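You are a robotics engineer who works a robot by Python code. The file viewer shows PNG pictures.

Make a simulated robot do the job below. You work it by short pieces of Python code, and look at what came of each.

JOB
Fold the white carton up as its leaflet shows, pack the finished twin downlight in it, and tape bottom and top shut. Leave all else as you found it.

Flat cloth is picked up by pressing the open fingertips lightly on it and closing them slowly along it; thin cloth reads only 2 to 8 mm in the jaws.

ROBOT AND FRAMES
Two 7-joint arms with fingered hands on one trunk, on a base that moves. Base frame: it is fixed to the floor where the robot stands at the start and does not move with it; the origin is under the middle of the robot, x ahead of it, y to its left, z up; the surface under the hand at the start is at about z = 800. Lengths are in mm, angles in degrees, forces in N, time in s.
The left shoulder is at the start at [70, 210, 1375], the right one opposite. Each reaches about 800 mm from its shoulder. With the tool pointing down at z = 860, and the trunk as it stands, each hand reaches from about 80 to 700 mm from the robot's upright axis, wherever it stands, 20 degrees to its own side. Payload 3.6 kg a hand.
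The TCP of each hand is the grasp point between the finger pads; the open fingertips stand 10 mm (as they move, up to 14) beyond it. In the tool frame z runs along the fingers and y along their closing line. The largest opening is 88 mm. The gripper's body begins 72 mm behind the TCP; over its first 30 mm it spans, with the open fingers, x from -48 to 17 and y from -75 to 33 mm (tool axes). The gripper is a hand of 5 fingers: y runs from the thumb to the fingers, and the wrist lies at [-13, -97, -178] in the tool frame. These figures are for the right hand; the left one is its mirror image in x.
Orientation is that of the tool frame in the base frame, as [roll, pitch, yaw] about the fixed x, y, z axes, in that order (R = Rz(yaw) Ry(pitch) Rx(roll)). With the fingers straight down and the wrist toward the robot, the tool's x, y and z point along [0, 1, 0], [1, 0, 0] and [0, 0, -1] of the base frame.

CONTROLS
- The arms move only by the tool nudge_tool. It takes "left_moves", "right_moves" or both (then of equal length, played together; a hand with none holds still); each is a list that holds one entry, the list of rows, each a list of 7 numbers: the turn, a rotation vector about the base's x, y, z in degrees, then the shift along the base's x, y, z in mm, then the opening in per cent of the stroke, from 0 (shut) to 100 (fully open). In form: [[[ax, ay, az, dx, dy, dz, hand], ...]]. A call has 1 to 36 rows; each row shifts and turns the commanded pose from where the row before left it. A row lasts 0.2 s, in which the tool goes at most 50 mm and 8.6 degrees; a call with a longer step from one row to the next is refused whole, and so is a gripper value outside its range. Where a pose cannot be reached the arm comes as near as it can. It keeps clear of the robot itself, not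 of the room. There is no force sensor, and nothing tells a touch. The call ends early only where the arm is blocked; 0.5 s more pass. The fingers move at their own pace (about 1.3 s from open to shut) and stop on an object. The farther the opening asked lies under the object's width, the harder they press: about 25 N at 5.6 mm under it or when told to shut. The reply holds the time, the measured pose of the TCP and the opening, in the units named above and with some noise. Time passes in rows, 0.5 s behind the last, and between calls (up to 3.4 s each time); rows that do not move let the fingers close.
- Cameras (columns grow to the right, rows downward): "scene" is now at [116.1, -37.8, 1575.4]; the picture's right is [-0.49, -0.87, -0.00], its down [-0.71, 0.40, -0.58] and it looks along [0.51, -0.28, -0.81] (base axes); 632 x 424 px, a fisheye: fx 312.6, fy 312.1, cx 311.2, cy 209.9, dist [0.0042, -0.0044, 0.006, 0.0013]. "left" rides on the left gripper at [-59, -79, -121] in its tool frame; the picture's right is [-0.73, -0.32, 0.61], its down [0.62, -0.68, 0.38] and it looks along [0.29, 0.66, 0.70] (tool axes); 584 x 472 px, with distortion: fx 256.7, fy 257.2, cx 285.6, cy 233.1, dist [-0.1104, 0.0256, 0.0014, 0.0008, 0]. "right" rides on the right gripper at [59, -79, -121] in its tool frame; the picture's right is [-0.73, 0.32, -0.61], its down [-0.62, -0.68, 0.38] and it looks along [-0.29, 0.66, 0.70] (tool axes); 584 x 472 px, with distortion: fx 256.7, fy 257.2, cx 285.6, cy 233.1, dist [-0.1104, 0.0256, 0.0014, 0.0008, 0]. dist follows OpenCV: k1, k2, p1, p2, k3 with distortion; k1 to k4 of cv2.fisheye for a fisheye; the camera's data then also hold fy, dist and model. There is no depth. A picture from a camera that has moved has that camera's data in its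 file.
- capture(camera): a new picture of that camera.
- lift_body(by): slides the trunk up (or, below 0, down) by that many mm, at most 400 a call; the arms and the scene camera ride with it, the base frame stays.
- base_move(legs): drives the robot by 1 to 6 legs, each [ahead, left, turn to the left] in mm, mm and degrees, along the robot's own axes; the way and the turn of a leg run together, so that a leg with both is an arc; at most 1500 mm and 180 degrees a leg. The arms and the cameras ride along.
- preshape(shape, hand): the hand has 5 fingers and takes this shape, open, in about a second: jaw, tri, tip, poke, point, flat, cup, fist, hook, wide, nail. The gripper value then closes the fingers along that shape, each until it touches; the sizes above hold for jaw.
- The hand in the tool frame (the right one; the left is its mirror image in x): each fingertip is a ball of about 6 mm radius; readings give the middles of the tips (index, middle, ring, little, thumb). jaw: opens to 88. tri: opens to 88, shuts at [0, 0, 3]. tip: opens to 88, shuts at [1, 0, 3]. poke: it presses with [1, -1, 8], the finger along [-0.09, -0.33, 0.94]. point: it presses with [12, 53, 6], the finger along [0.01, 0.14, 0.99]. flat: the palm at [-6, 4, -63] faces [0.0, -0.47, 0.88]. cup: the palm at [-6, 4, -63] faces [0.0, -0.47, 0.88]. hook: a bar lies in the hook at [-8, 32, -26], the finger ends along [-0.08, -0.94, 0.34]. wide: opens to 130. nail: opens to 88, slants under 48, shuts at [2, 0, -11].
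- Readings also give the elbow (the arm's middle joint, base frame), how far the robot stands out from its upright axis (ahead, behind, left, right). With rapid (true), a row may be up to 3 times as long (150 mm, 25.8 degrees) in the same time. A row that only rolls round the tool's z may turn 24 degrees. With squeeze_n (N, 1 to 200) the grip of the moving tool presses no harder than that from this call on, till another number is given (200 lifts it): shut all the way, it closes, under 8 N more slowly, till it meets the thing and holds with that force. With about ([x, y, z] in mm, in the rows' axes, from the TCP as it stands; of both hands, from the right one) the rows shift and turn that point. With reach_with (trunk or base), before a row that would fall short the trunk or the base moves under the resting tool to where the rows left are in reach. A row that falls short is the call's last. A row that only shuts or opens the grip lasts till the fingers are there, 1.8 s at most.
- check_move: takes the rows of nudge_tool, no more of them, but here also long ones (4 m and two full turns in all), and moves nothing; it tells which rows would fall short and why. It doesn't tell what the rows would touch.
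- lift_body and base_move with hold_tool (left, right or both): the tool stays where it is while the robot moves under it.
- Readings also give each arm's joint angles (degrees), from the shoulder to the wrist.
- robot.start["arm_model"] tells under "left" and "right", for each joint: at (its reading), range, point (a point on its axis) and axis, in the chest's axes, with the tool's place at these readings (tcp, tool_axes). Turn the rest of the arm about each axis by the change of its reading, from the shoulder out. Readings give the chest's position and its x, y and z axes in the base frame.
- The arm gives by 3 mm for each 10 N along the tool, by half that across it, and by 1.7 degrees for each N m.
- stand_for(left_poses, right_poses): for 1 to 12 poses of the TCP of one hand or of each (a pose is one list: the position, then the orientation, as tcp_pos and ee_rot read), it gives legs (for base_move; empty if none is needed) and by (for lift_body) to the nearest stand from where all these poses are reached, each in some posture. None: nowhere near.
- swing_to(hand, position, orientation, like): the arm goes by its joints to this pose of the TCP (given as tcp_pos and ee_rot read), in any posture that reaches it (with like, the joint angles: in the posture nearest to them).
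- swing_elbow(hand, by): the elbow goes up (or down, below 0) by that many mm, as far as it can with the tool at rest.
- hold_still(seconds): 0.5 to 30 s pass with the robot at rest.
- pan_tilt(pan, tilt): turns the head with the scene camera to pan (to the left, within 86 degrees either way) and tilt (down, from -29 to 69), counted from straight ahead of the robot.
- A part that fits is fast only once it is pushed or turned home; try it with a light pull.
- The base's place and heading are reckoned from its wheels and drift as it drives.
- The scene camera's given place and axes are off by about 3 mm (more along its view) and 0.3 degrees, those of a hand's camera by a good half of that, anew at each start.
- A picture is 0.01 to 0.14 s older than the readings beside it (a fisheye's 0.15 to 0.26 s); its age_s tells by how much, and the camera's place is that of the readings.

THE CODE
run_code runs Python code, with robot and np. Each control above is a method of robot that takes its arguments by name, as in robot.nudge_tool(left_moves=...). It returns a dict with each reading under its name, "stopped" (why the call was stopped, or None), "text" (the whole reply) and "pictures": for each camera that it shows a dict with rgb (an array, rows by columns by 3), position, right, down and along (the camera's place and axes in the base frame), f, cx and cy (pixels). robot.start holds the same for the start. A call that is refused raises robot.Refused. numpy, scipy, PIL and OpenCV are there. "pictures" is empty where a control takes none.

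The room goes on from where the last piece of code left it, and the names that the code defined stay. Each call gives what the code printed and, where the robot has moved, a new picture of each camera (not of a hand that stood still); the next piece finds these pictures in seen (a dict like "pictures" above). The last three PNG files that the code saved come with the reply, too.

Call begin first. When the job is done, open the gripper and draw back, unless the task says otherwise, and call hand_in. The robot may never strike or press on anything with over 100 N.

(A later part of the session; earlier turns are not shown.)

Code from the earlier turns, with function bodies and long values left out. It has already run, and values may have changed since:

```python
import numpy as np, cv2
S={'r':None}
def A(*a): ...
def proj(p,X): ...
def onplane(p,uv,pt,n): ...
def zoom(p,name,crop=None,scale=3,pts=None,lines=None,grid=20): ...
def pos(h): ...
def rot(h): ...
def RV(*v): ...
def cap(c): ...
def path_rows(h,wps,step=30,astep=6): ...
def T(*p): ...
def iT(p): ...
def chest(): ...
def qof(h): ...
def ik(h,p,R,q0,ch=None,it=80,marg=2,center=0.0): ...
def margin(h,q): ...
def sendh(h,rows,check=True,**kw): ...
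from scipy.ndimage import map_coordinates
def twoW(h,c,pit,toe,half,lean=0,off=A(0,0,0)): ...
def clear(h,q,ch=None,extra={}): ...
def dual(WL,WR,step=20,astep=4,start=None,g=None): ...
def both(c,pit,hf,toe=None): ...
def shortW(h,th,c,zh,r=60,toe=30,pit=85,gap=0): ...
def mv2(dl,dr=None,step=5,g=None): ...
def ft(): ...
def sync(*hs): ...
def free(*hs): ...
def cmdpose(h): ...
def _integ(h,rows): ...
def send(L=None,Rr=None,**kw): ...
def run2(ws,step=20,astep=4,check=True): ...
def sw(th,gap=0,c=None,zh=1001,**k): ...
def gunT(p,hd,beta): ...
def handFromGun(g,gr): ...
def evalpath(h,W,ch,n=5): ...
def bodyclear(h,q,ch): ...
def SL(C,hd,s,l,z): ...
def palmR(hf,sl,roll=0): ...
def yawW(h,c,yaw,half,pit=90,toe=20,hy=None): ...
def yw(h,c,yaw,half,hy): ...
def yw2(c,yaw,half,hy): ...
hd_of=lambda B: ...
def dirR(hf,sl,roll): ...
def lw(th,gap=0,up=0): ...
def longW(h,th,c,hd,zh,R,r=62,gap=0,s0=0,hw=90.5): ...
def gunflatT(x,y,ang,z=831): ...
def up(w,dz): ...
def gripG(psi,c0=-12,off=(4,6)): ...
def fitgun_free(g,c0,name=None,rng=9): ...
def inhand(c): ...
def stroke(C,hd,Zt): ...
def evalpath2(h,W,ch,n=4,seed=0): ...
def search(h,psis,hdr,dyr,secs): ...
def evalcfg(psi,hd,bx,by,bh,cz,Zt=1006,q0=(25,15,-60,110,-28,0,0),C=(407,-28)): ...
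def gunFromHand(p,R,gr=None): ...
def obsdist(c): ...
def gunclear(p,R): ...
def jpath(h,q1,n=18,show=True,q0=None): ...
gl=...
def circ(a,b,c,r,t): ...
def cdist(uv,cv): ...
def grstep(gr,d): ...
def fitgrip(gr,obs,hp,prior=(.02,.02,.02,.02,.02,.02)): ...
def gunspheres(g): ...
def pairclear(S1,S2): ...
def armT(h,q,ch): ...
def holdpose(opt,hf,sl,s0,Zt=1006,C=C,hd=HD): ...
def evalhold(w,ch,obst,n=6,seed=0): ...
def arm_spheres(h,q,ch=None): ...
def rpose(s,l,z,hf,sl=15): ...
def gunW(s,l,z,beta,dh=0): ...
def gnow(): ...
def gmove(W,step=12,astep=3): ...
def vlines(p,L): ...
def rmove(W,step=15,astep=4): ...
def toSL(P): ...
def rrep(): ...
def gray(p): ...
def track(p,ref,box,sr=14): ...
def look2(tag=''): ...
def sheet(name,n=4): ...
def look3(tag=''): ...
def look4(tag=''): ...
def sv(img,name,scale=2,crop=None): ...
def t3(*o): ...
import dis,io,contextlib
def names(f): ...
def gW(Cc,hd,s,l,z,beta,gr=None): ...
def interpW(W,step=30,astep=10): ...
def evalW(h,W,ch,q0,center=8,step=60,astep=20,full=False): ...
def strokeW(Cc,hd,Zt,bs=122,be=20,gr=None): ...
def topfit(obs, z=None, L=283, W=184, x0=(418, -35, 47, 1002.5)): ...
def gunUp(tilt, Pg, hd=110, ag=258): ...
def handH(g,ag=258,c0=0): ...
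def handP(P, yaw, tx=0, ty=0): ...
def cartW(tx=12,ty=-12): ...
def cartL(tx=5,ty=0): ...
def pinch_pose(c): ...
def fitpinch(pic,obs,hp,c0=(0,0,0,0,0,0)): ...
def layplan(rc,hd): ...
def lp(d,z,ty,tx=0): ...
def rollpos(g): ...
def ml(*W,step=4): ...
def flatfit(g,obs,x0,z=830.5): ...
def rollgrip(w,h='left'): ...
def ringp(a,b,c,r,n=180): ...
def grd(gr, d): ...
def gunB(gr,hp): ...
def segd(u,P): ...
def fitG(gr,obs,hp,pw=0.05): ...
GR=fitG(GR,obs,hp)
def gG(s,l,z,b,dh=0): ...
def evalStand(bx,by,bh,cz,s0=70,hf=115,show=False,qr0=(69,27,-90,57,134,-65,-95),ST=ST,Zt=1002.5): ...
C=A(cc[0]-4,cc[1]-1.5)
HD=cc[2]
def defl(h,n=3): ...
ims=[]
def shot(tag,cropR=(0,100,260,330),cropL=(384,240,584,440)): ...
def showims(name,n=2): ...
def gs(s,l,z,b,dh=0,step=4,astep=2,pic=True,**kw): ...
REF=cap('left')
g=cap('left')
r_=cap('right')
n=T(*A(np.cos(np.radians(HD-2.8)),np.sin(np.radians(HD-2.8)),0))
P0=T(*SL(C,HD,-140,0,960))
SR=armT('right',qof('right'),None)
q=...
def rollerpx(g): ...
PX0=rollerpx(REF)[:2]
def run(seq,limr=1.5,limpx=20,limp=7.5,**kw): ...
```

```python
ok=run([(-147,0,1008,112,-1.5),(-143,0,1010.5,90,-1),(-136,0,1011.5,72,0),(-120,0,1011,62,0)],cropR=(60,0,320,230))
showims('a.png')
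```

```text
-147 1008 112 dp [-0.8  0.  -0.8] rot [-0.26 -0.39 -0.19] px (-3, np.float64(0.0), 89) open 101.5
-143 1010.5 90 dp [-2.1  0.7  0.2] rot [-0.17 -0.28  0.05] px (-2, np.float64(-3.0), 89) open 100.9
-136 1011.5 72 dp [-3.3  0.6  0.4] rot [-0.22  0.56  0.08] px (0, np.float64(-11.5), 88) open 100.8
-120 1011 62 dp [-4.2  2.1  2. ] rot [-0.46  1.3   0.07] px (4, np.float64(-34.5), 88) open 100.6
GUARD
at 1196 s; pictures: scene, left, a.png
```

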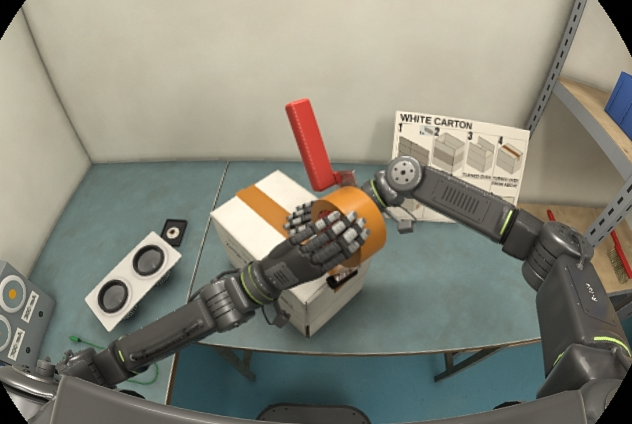

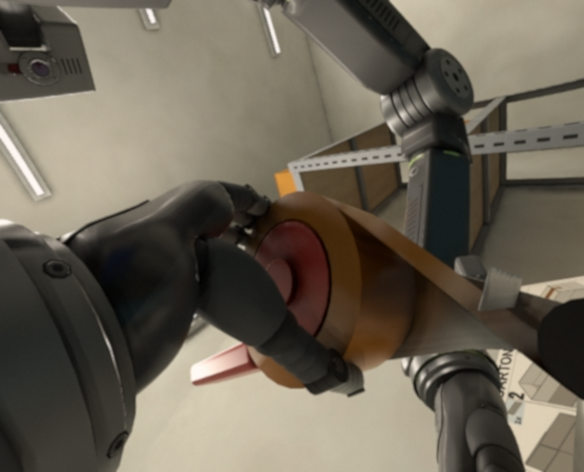

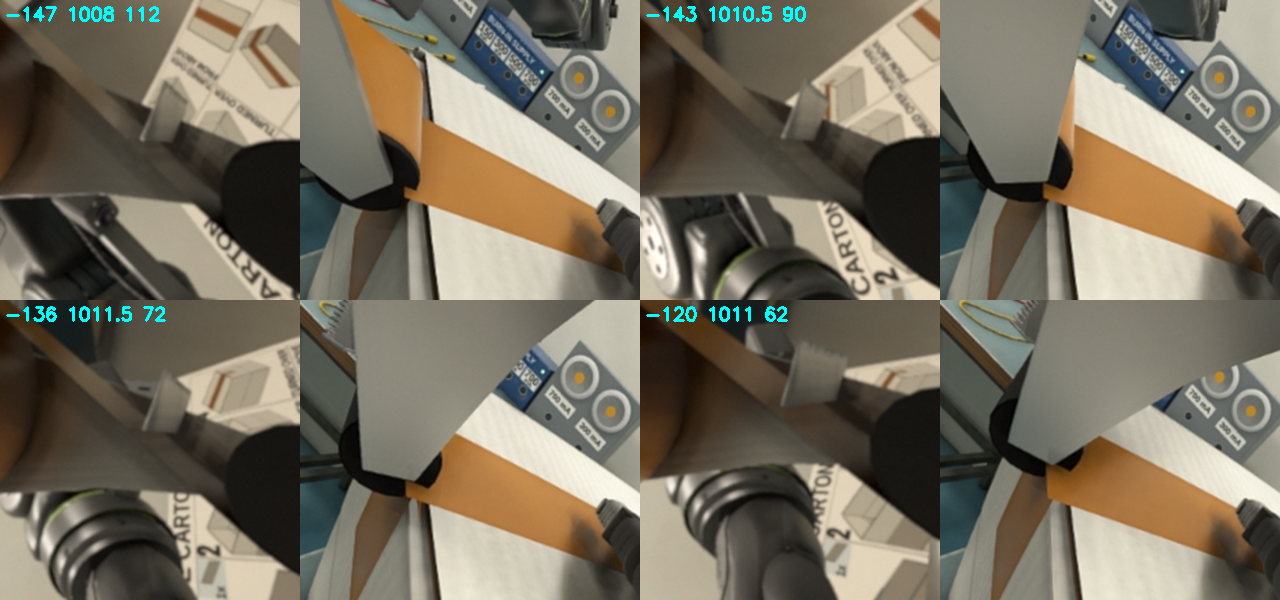

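```python
gs(-134,0,1014,62,0,cropR=(60,0,320,230))
gs(-134,0,1018,62,0,cropR=(60,0,320,230))
showims('a.png')
```

```text
-134 1014 62 dp [-2.6  1.5 -0.6] rot [0.01 0.35 0.4 ] px (-28, np.float64(29.5), 114) open 101.5
-134 1018 62 dp [-2.1  1.  -1. ] rot [-0.07 -0.27  0.36] px (-10, np.float64(8.0), 101) open 101.0
at 1198 s; pictures: scene, left, a.png
```

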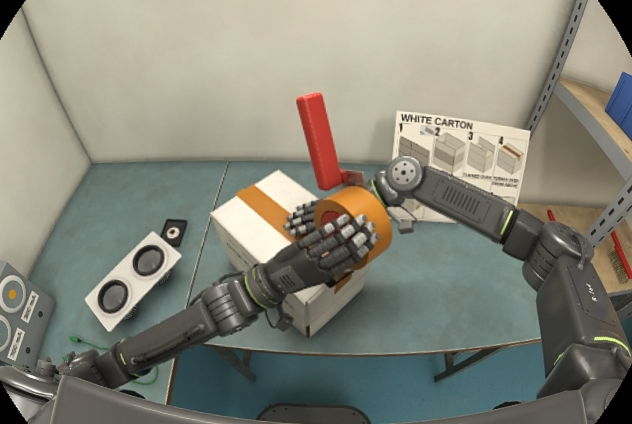

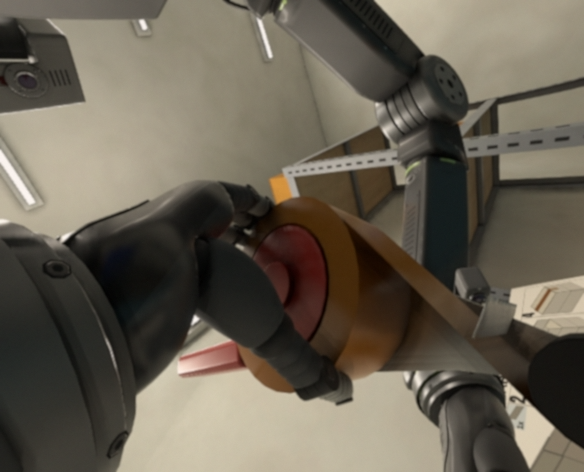

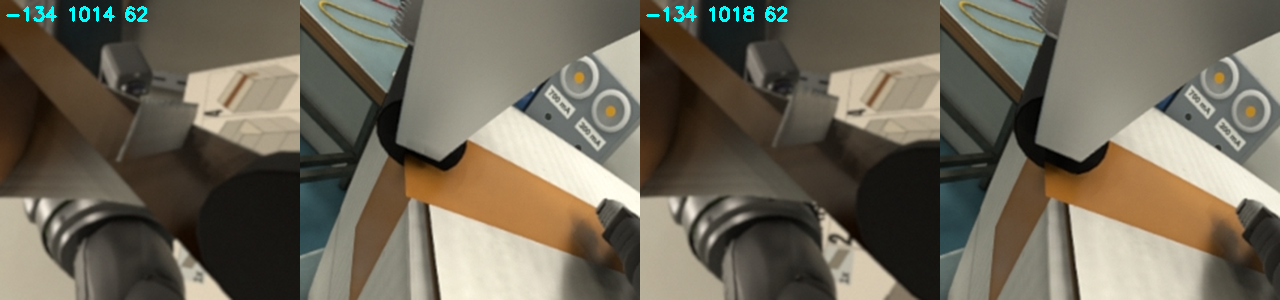

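```python
gs(-134,0,1023,62,0,cropR=(60,0,320,230)); ims.clear()
g=cap('left'); r_=cap('right'); p=cap('scene'); hp=(pos('left'),rot('left'))
zoom(g,'a.png',crop=(164,180,584,450),scale=2.8,grid=20,lines=gl(GR))
zoom(r_,'b.png',crop=(60,0,320,230),scale=4,grid=20,lines=gl(GR))
zoom(p,'c.png',crop=(260,80,420,310),scale=4.5,grid=20,lines=gl(GR))
print(np.round(S['r']['left_fingertips']))
```

```text
-134 1023 62 dp [-2.6  0.6 -0.7] rot [-0.07 -0.27  0.26] px (-3, np.float64(-8.0), 95) open 101.3
Traceback (most recent call last):
  File "code271", line 4, in <module>
    zoom(r_,'b.png',crop=(60,0,320,230),scale=4,grid=20,lines=gl(GR))
    ~~~~^^^^^^^^^^^^^^^^^^^^^^^^^^^^^^^^^^^^^^^^^^^^^^^^^^^^^^^^^^^^^
cv2.error: OpenCV(4.12.0) :-1: error: (-5:Bad argument) in function 'line'
> Overload resolution failed:
>  - Can't parse 'pt2'. Sequence item with index 1 has a wrong type
>  - Can't parse 'pt2'. Sequence item with index 1 has a wrong type
at 1199 s; pictures: scene, left, a.png
```

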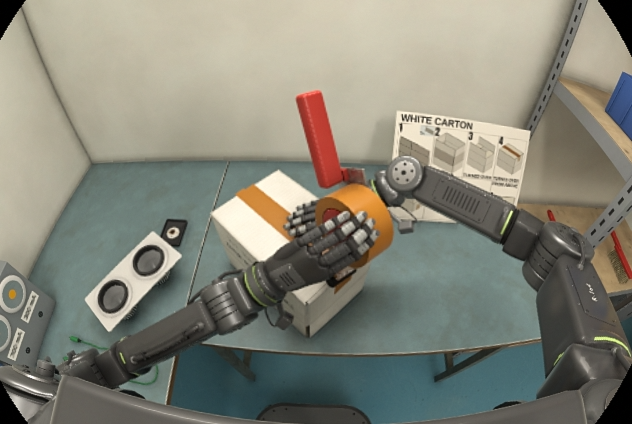

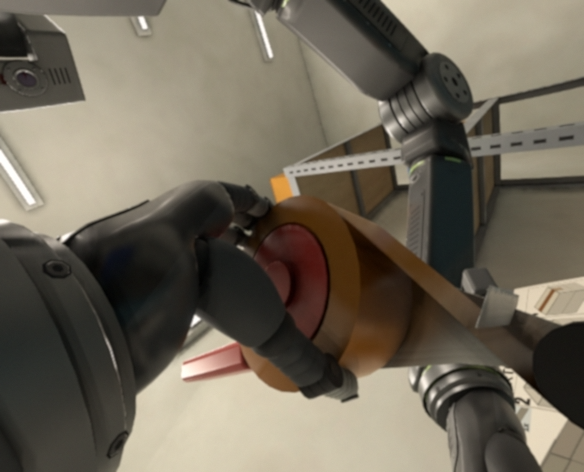

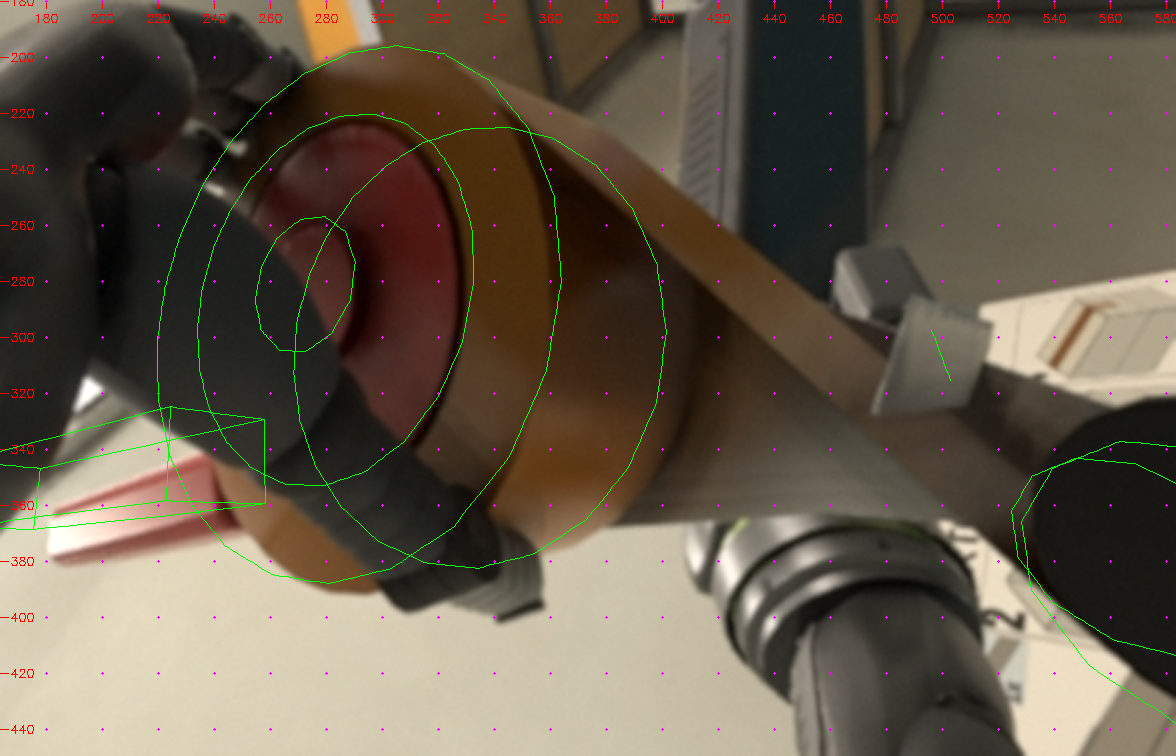

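```python
obs=[(g,ringp(106.7,59.6,-24,38),[(292,223),(315,232),(327,260),(327,295),(320,322),(312,338),(266,233)],1),
(g,ringp(106.7,59.6,-24,54),[(303,197),(330,203),(351,232),(359,275),(355,312),(342,348),(292,391),(262,380),(243,353),(280,203)],1),
(g,ringp(106.7,59.6,24,54),[(410,285),(410,315),(400,348),(384,366)],1),
(g,ringp(0,0,-25,12),[(532,368),(535,350),(548,335),(564,325),(580,322),(538,392),(555,412),(578,427)],0.5)]
GRa=GR; GR=fitG(GR,obs,hp,pw=0.02); print(GR)
zoom(g,'a.png',crop=(164,180,584,450),scale=2.8,grid=20,lines=gl(GR))
o,Rg=gunB(GR,hp); Ls=[(o+Rg@a,o+Rg@b) for cv in (ringp(0,0,25,12,25),ringp(0,0,-25,12,25)) for a,b in zip(cv[:-1],cv[1:])]
zoom(r_,'b.png',crop=(60,0,320,230),scale=4,grid=20,lines=Ls)
zoom(p,'c.png',crop=(260,80,420,310),scale=4.5,grid=20,lines=gl(GR))
print(gnow()); print('c axis in s,l,z',RV(0,0,-HD)@iT(Rg[:,2]))
```

```text
d [-1.77 -9.89 -2.16 -4.7  -0.83  2.19] res [1.6 0.3 0.8 1.4 0.7 0.3 2.8 1.7 1.2 1.4 0.8 0.1 0.4 0.3 1.2 0.7 0.2 1.3 0.4 1.4 0.2 0.2 0.5 0.9 0.3 0.5 0.9 0.6 0.9]
(array([104.31,  62.37, -13.93]), array([[ 0.92,  0.3 ,  0.24],
       [-0.3 ,  0.95, -0.04],
       [-0.24, -0.04,  0.97]]))
{'s': np.float64(-142.1), 'l': np.float64(16.1), 'z': np.float64(1019.2), 'beta': np.float64(60.1), 'open': 101.3}
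c axis in s,l,z [-0.11 -0.99 -0.13]
at 1199 s; pictures: a.png, b.png, c.png
```

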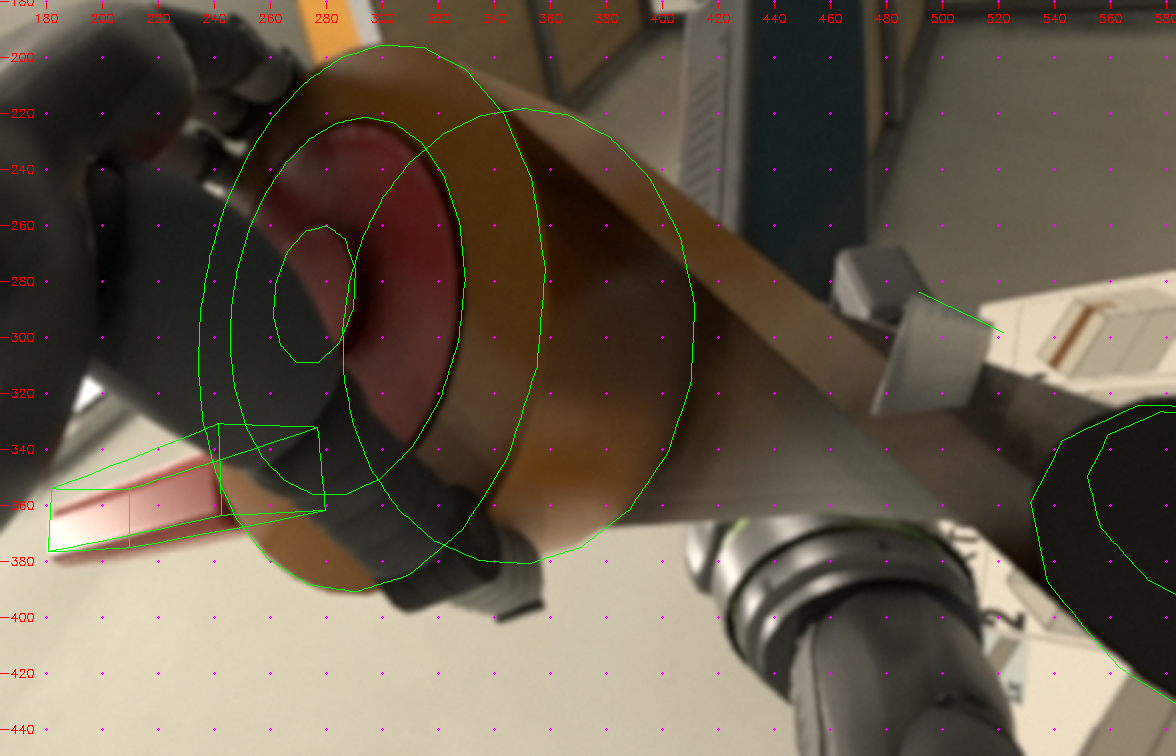

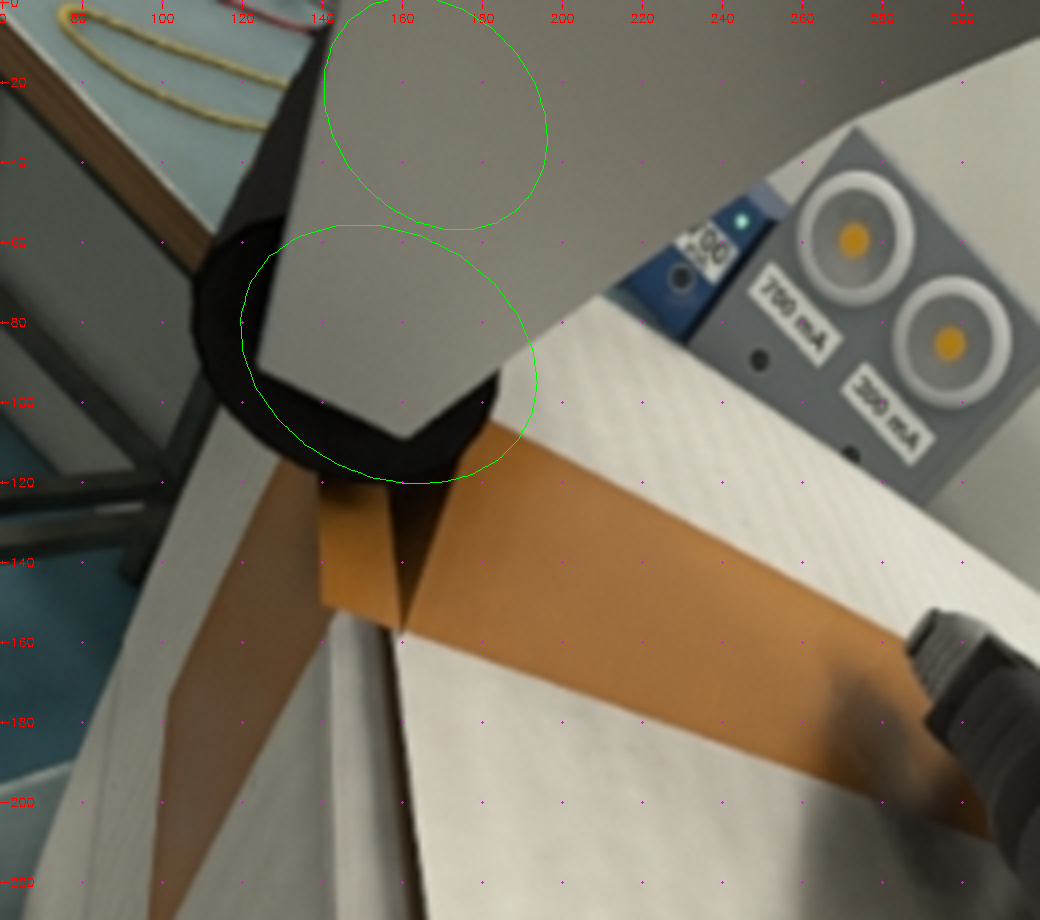

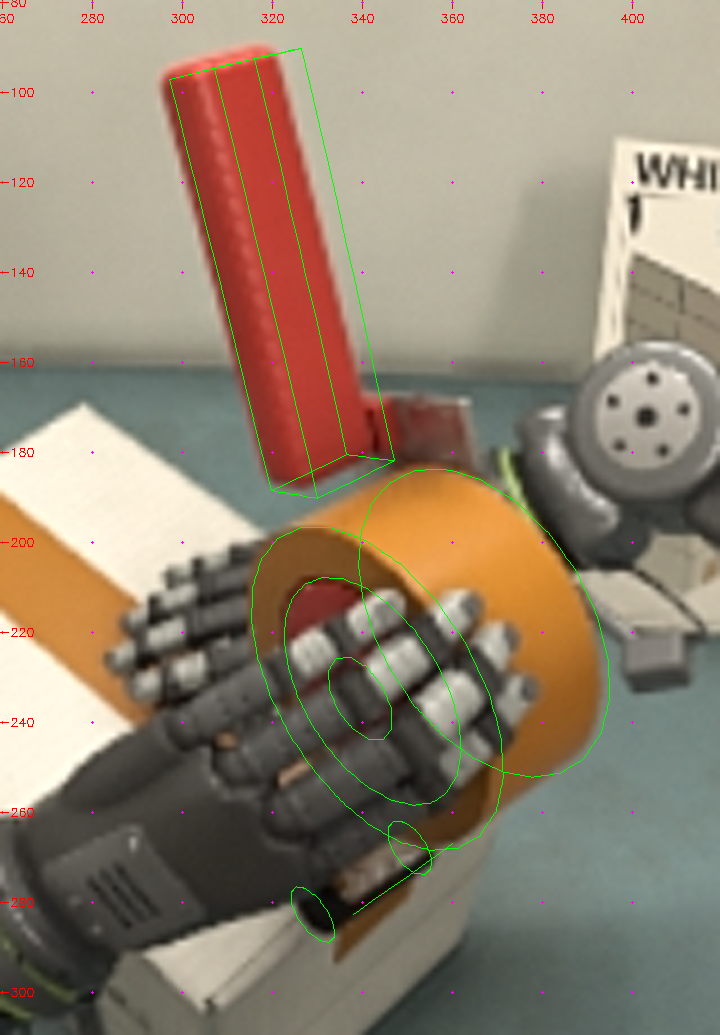

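```python
GRb=GR; GR=GRa
def hend(g):
    im=g['rgb'].astype(float); return None
kw=dict(cropR=(60,0,320,230),cropL=(164,200,584,460))
for k in [(-134,-6,1028,62),(-112,-16,1028,62),(-112,-16,1020,62),(-112,-10,1017,62),(-112,-4,1014.5,62),(-112,2,1013,62)]:
    dp,dr,px=gs(*k,**kw)
    if np.linalg.norm(dr)>1.6 or np.linalg.norm(dp)>7.5 or S['r']['left_opening']<97: print('GUARD');break
showims('a.png')
```

```text
-134 1028 62 dp [-2.5  0.2 -0.8] rot [-0.07 -0.27  0.26] px (-4, np.float64(-10.5), 94) open 100.2
-112 1028 62 dp [-2.8  0.5 -1.2] rot [-0.07 -0.27  0.26] px (-4, np.float64(-3.5), 96) open 100.5
-112 1020 62 dp [-2.2  0.2 -1. ] rot [-0.16 -0.17  0.3 ] px (-5, np.float64(-4.0), 95) open 100.5
-112 1017 62 dp [-2.4  0.1  0. ] rot [-0.32 -0.09  0.26] px (-1, np.float64(-4.0), 91) open 99.7
-112 1014.5 62 dp [-3.2  1.8  1.2] rot [-0.53 -0.22  0.46] px (-5, np.float64(2.5), 92) open 99.7
-112 1013 62 dp [-3.1  1.5  0.8] rot [-0.69 -0.13  0.23] px (-5, np.float64(2.0), 91) open 99.7
at 1206 s; pictures: scene, left, a.png
```

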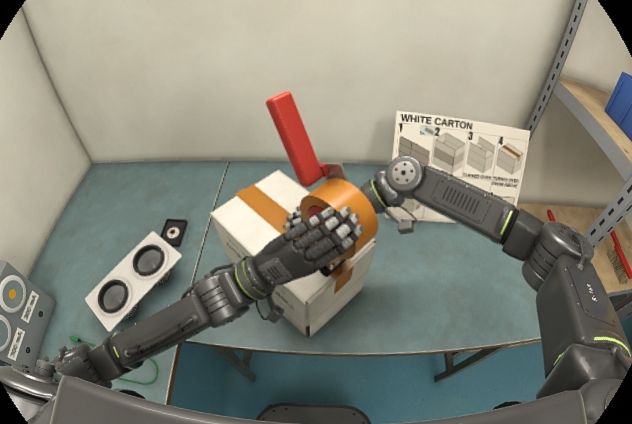

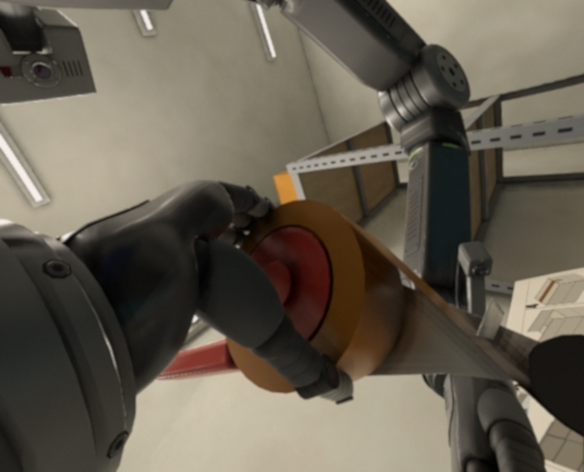

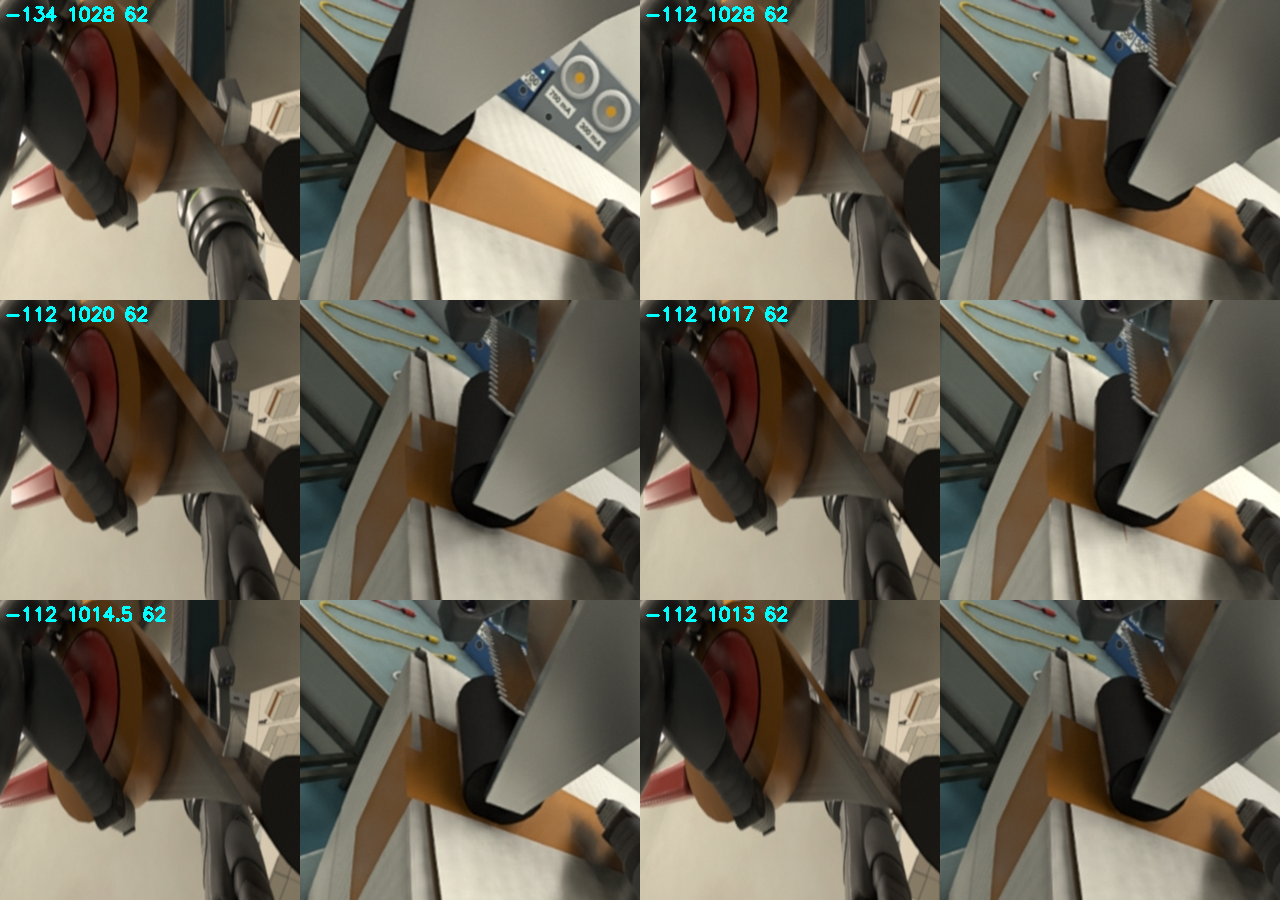

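```python
def autofit(gr,g,hp,rng=7,it=3,name=None):
    # sample model outline points that are visible, search the strongest edge along the normal, refit
    im=cv2.GaussianBlur(g['rgb'].astype(np.float32),(3,3),0)
    for k in range(it):
        o,Rg=gunB(gr,hp); obs=[]
        for cv,wt,vis in ((ringp(106.7,59.6,-24,38),1,lambda u:u[0]>262 and u[1]<335 and not(u[0]<300 and u[1]>245)),
                      (ringp(106.7,59.6,-24,54),1,lambda u:(u[0]>282 and u[1]<335) or (u[1]>355 and u[0]<290 and u[0]>236)),
                      (ringp(106.7,59.6,24,54),0.7,lambda u:u[0]>385 and 292<u[1]<352),
                      (ringp(0,0,-25,12),0.5,lambda u:u[0]<578 and (u[1]>395 or u[1]<352))):
            P=np.array(proj(g,o+cv@Rg.T))[:,:2]; us=[]
            for i in range(1,len(P)-1,4):
                if not vis(P[i]): continue
                t=P[i+1]-P[i-1]; n=A(-t[1],t[0])/np.linalg.norm(t); ds=np.arange(-rng,rng+.1,.5)
                Q=P[i]+ds[:,None]*n
                if Q[:,0].max()>582 or Q[:,1].max()>470: continue
                v=np.stack([map_coordinates(im[...,c],[Q[:,1],Q[:,0]],order=1) for c in range(3)],1)
                gd=np.linalg.norm(v[3:]-v[:-3],axis=1); j=np.argmax(gd*(1-0.3*np.abs(ds[1:-2]+.25)/rng))
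                if gd[j]>5: us.append((Q[j]+Q[j+3])/2)
            obs.append((g,cv,us,wt))
        with contextlib.redirect_stdout(io.StringIO()): gr=fitG(gr,obs,hp,pw=0.05)
        rng=max(3,rng*0.6)
    print('grip o',np.round(gr[0],1),'psi %.1f tilt %.1f %.1f'%(np.degrees(np.arctan2(gr[1][1,1],gr[1][0,1])),np.degrees(np.arcsin(-gr[1][2,0])),np.degrees(np.arcsin(-gr[1][2,1]))),'n',sum(len(k[2]) for k in obs))
    if name: zoom(g,name,crop=(164,180,584,450),scale=2.8,grid=20,lines=gl(gr))
    return gr
g=cap('left'); hp=(pos('left'),rot('left'))
GRc=autofit(GRa,g,hp,name='a.png'); print(GRa[0])
GR=GRc; print(gnow())
r_=cap('right'); o,Rg=gunB(GR,hp); Ls=[(o+Rg@a,o+Rg@b) for cv in (ringp(0,0,25,12,25),ringp(0,0,-25,12,25)) for a,b in zip(cv[:-1],cv[1:])]
Ls+=[(T(*SL(C,HD,-140,l,1002.5)),T(*SL(C,HD,-20,l,1002.5))) for l in (-24,24)]
zoom(r_,'b.png',crop=(100,20,340,230),scale=4,grid=20,lines=Ls)
```

```text
grip o [101.2  61.9 -15.7] psi 71.1 tilt 5.6 1.3 n 56
[102.15  61.15 -12.02]
{'s': np.float64(-117.4), 'l': np.float64(2.1), 'z': np.float64(1014.3), 'beta': np.float64(60.7), 'open': 99.7}
at 1206 s; pictures: a.png, b.png
```

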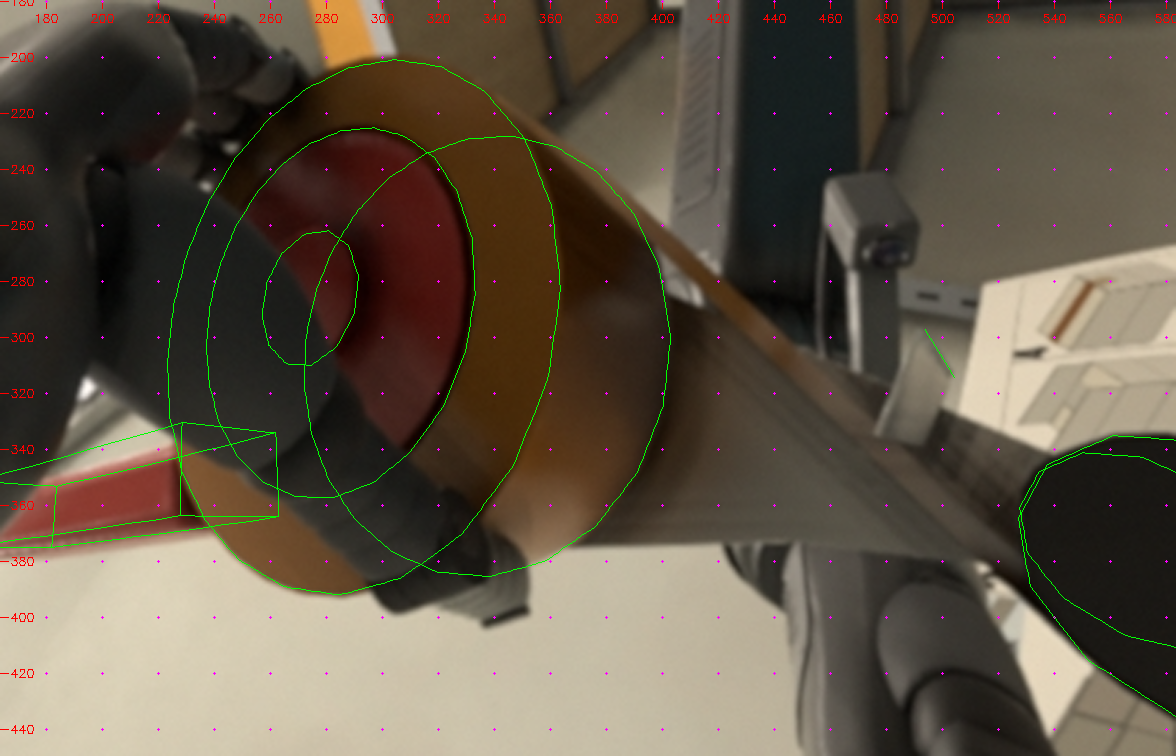

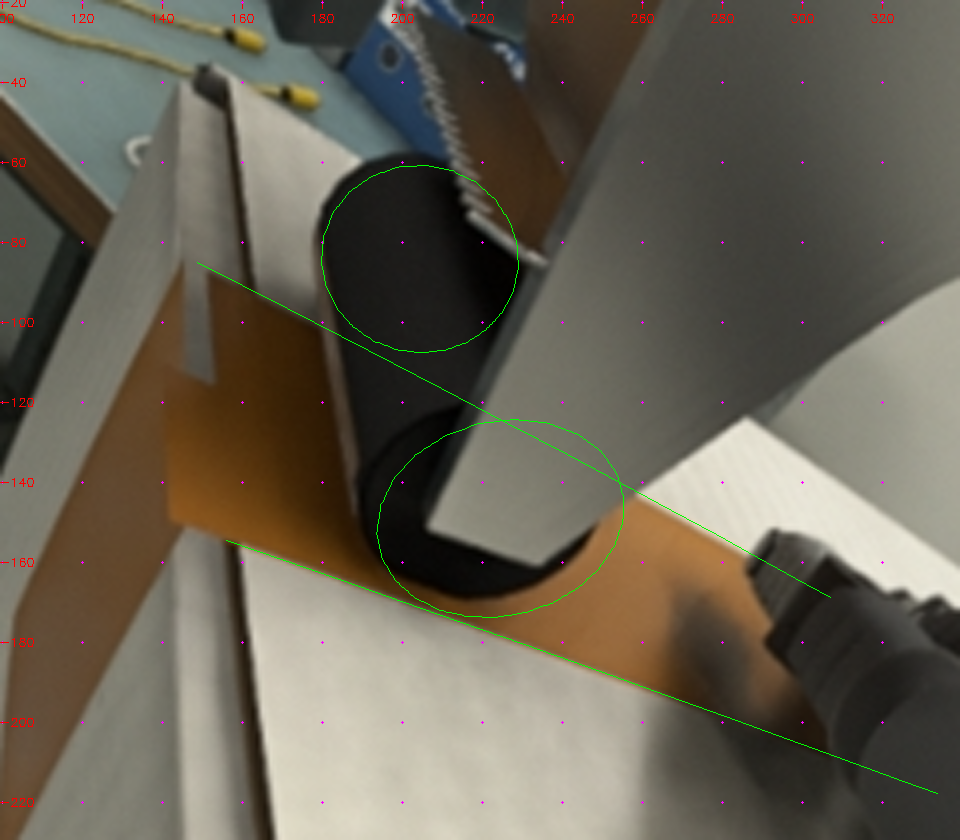

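```python
w=gunW(-115,0,1013.5,61); sendh('left',path_rows('left',[(T(*w[0]),w[1])],step=3,astep=1))
rmove([(0,5,1028,100,14)],step=6); rmove([(10,-62,1028,100,20)],step=10); rmove([(10,-62,999,100,20)],step=5)
REF=cap('left'); PX0=(0,0); PX0=rollerpx(REF)[:2]; D0=(A(-2,0,-0.7),A(0,0,0)); print(defl('left',1))
ok=run([(-80,-1,1013.5,57,0),(-30,-1,1013.5,52,0),(30,-1,1013.5,45,0),(90,-1,1013.5,38,0)],limr=1.3,limpx=16,step=8,cropR=(100,0,460,320))
showims('a.png')
```

```text
Rtips [[-17.7, 10.3, 1031.8], [2.2, 3.9, 1027.1], [11.0, -13.5, 1028.8], [12.8, -40.7, 1033.8], [-60.6, -4.9, 1040.3]] [ 67  34 -82  86 117 -55 -66] armclr 21
Rtips [[-7.1, -56.5, 1033.1], [12.4, -63.3, 1027.7], [21.4, -80.6, 1030.2], [23.7, -107.2, 1037.2], [-49.4, -71.1, 1045.4]] [ 71  30 -80  71 117 -65 -71] armclr 51
Rtips [[-7.8, -55.3, 1009.0], [12.0, -59.7, 1008.1], [22.1, -78.8, 1008.9], [22.8, -106.0, 1013.1], [-50.2, -69.8, 1020.6]] [ 69  29 -81  68 118 -63 -76] armclr 62
(array([-3.7 ,  2.79,  1.59]), array([-0.63, -0.26,  0.3 ]))
-80 1013.5 57 dp [-1.5  3.9  2.5] rot [-0.42  0.52 -0.05] px (3, np.float64(-12.5), 90) open 99.1
-30 1013.5 52 dp [-0.4  2.2  2.4] rot [-0.29  0.47  0.29] px (-1, np.float64(-7.0), 91) open 99.6
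30 1013.5 45 dp [0.6 2.6 0.6] rot [-0.45  0.9   0.32] px (-1, np.float64(-16.5), 92) open 99.6
GUARD
at 1220 s; pictures: scene, right, left, a.png
```

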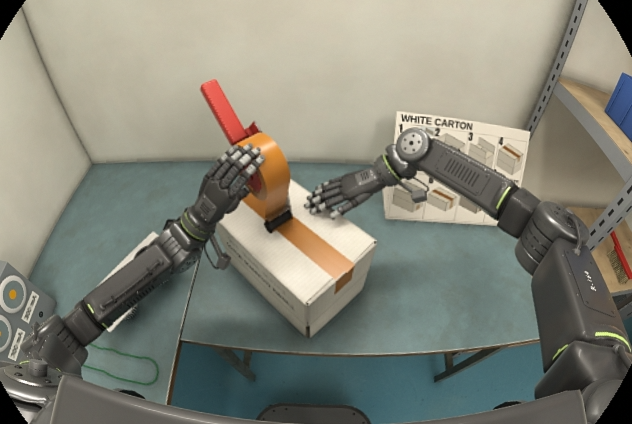

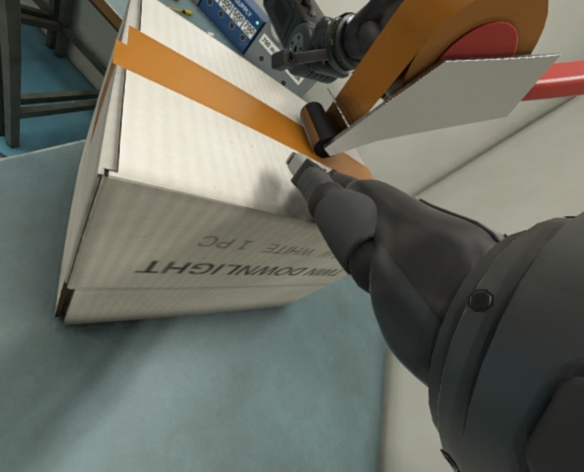

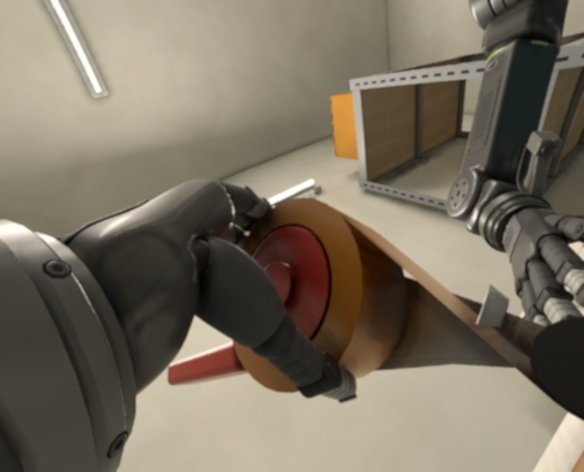

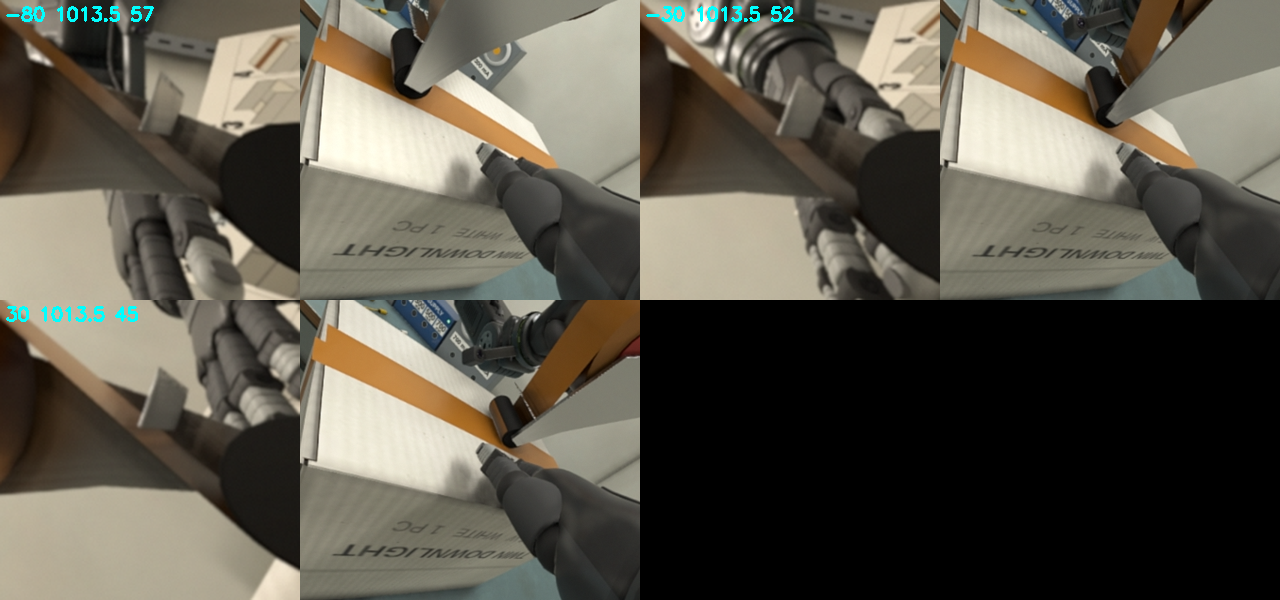

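```python
gs(25,-1,1013.5,45,0); ims.clear()
g=cap('left'); hp=(pos('left'),rot('left'))
GRd=autofit(grd(GRc,A(0,-3,0,0,0,0)),g,hp,rng=9,it=4,name='a.png')
GR=GRd; print(gnow()); GR=GRc
o,Rg=gunB(GRd,hp); print('c axis',RV(0,0,-HD)@iT(Rg[:,2]))
ftp=np.array(S['r']['left_fingertips']); print(np.round([GRd[0]+GRd[1]@f for f in ftp],1))
p=cap('scene'); zoom(p,'b.png',crop=(190,70,390,290),scale=5,grid=20)
```

```text
25 1013.5 45 dp [1.6 3.4 1.3] rot [-0.34  0.71  0.46] px (-6, np.float64(-7.0), 101) open 99.9
grip o [102.5  61.4 -14.5] psi 71.6 tilt 9.3 0.6 n 60
{'s': np.float64(20.4), 'l': np.float64(6.6), 'z': np.float64(1014.0), 'beta': np.float64(43.9), 'open': 99.9}
c axis [-0.05 -1.   -0.01]
[[115.2 116.4 -16. ]
 [127.9 111.6 -15.3]
 [140.1 105.7 -20.3]
 [150.5  98.4 -39.5]
 [ 84.3   7.2 -15.8]]
at 1221 s; pictures: scene, left, a.png, b.png
```

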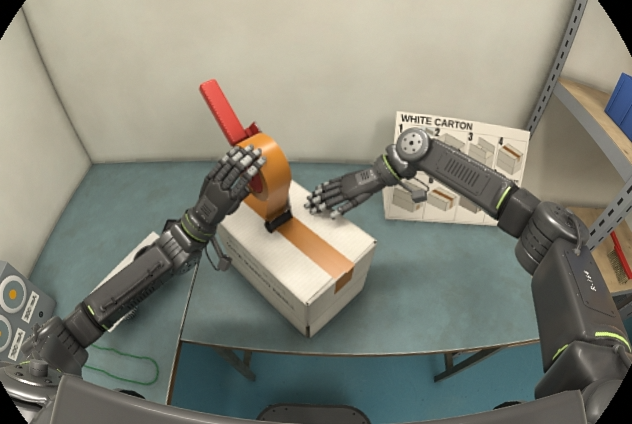

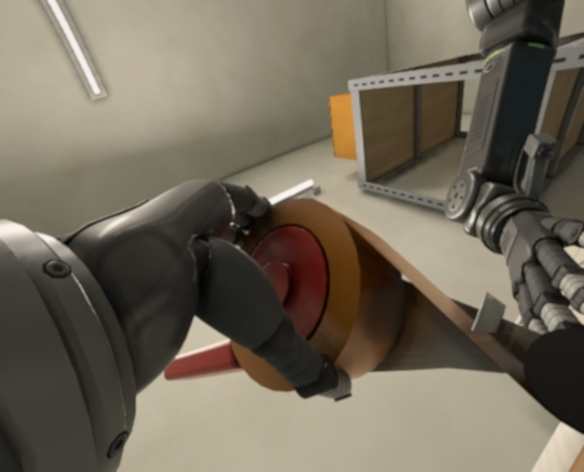

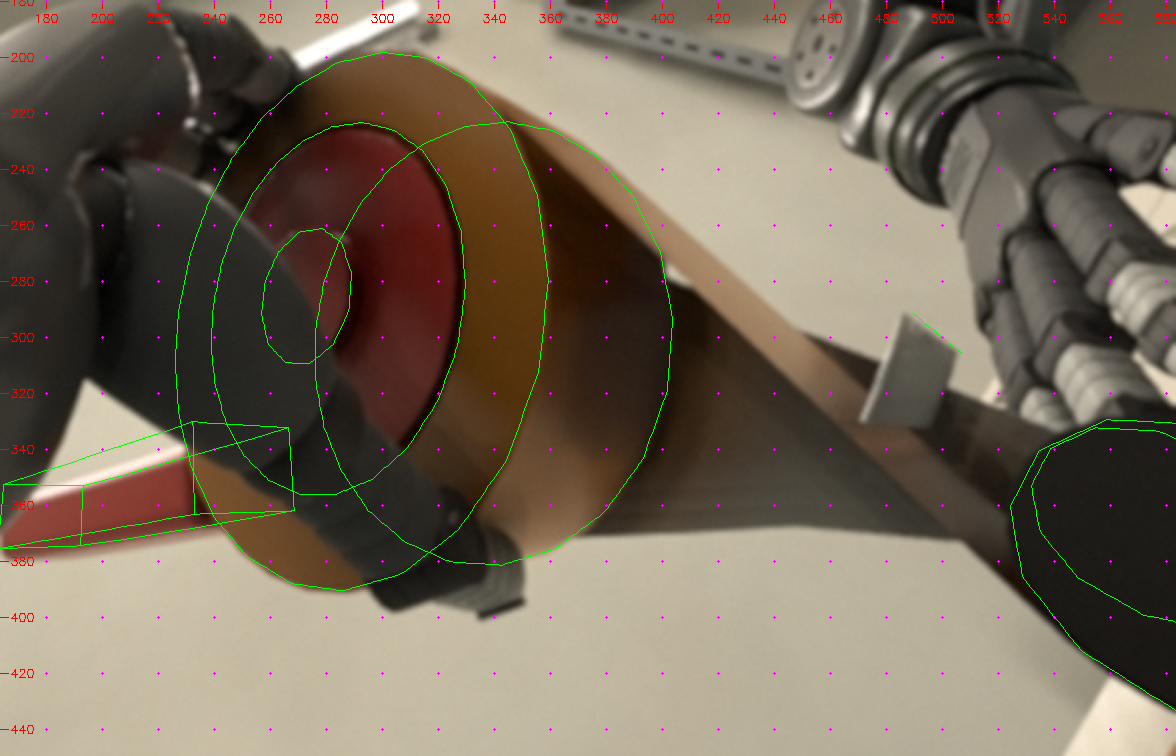

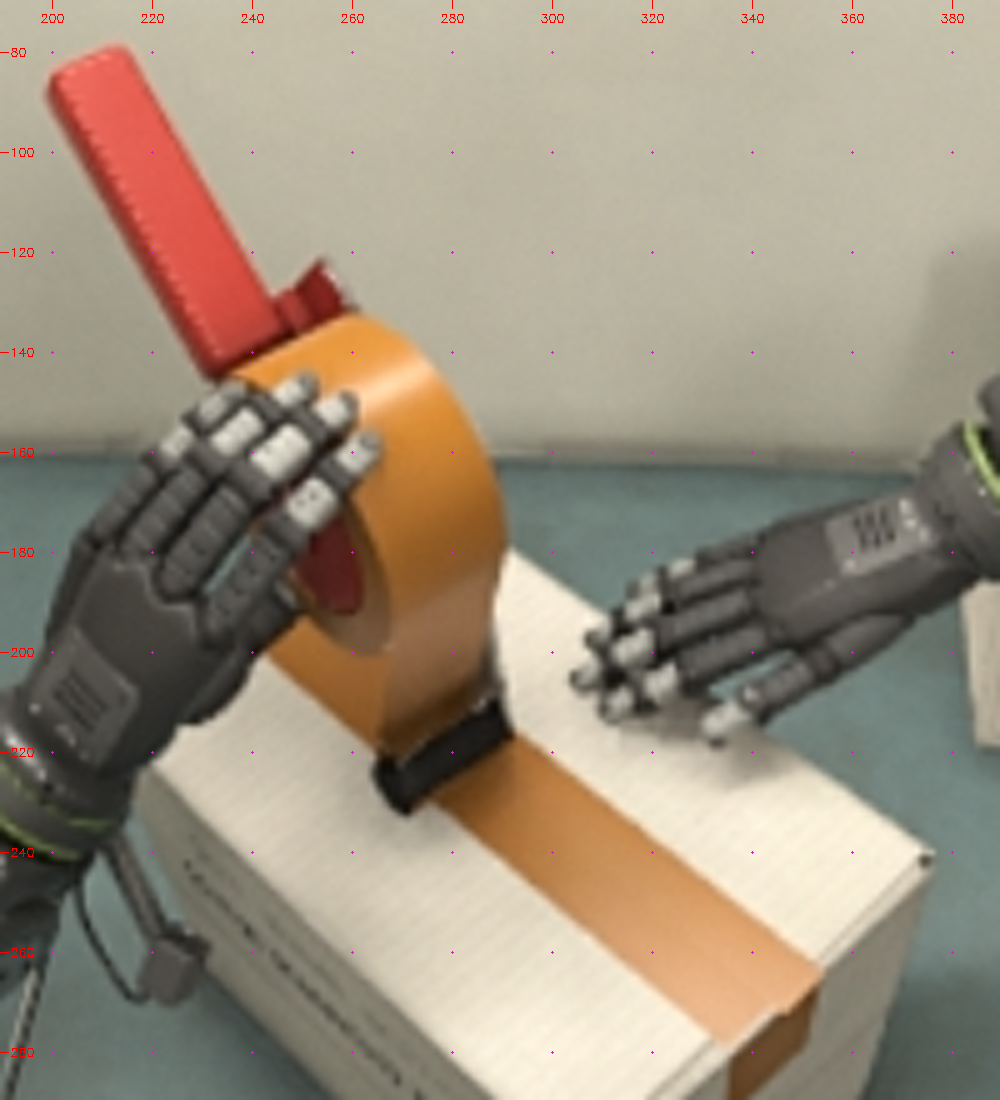

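```python
q=qof('left')
for s,z,b in ((125,1013,50),(165,1013,30),(165,989,15),(152,989,10),(152,945,10),(152,945,0),(152,945,-10),(158,942,58)):
    w=gunW(s,-2,z,b,-2); q,e=ik('left',T(*w[0]),w[1],q); print(s,z,b,np.round(q),round(e,1),round(margin('left',q)),clear('left',q)[:2])
ok=run([(55,-3,1013.5,52,0),(90,-3,1013.5,52,0),(125,-3,1013.5,50,0)],limr=1.4,limpx=22,step=8,cropR=(200,20,500,290))
showims('a.png')
```

```text
125 1013 50 [ 33.  48. -47.  83.  20.  57.   8.] 0.0 24 [(20, 'carton', 'cam'), (114, 'downlight', 'fore')]
165 1013 30 [ 37.  44. -48.  66.  27.  61.  24.] 0.0 20 [(30, 'carton', 'cam'), (90, 'downlight', 'hand')]
165 989 15 [ 36.  39. -49.  57.  33.  62.  33.] 0.0 19 [(27, 'carton', 'cam'), (48, 'downlight', 'hand')]
152 989 10 [ 34.  39. -48.  60.  36.  59.  33.] 0.0 22 [(20, 'carton', 'cam'), (41, 'downlight', 'hand')]
152 945 10 [ 35.  33. -50.  46.  33.  68.  35.] 0.0 13 [(-3, 'downlight', 'hand'), (20, 'carton', 'cam')]
152 945 0 [ 35.  31. -50.  43.  37.  65.  42.] 0.0 16 [(-14, 'downlight', 'hand'), (20, 'carton', 'cam')]
152 945 -10 [ 35.  30. -50.  42.  40.  62.  48.] 0.0 19 [(-25, 'downlight', 'hand'), (21, 'carton', 'cam')]
158 942 58 [ 36.  42. -54.  63.  14.  72.   3.] 0.0 9 [(19, 'carton', 'cam'), (52, 'downlight', 'fore')]
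55 1013.5 52 dp [-0.5  4.7  2. ] rot [-0.58  0.73  0.33] px (-4, np.float64(-11.5), 92) open 99.9
90 1013.5 52 dp [-0.5  2.1  1.5] rot [-0.58  0.74  0.23] px (-4, np.float64(-12.0), 91) open 99.9
125 1013.5 50 dp [-1.5  2.5  0.4] rot [-0.47  0.66  0.35] px (-4, np.float64(-12.0), 91) open 99.9
at 1225 s; pictures: scene, left, a.png
```

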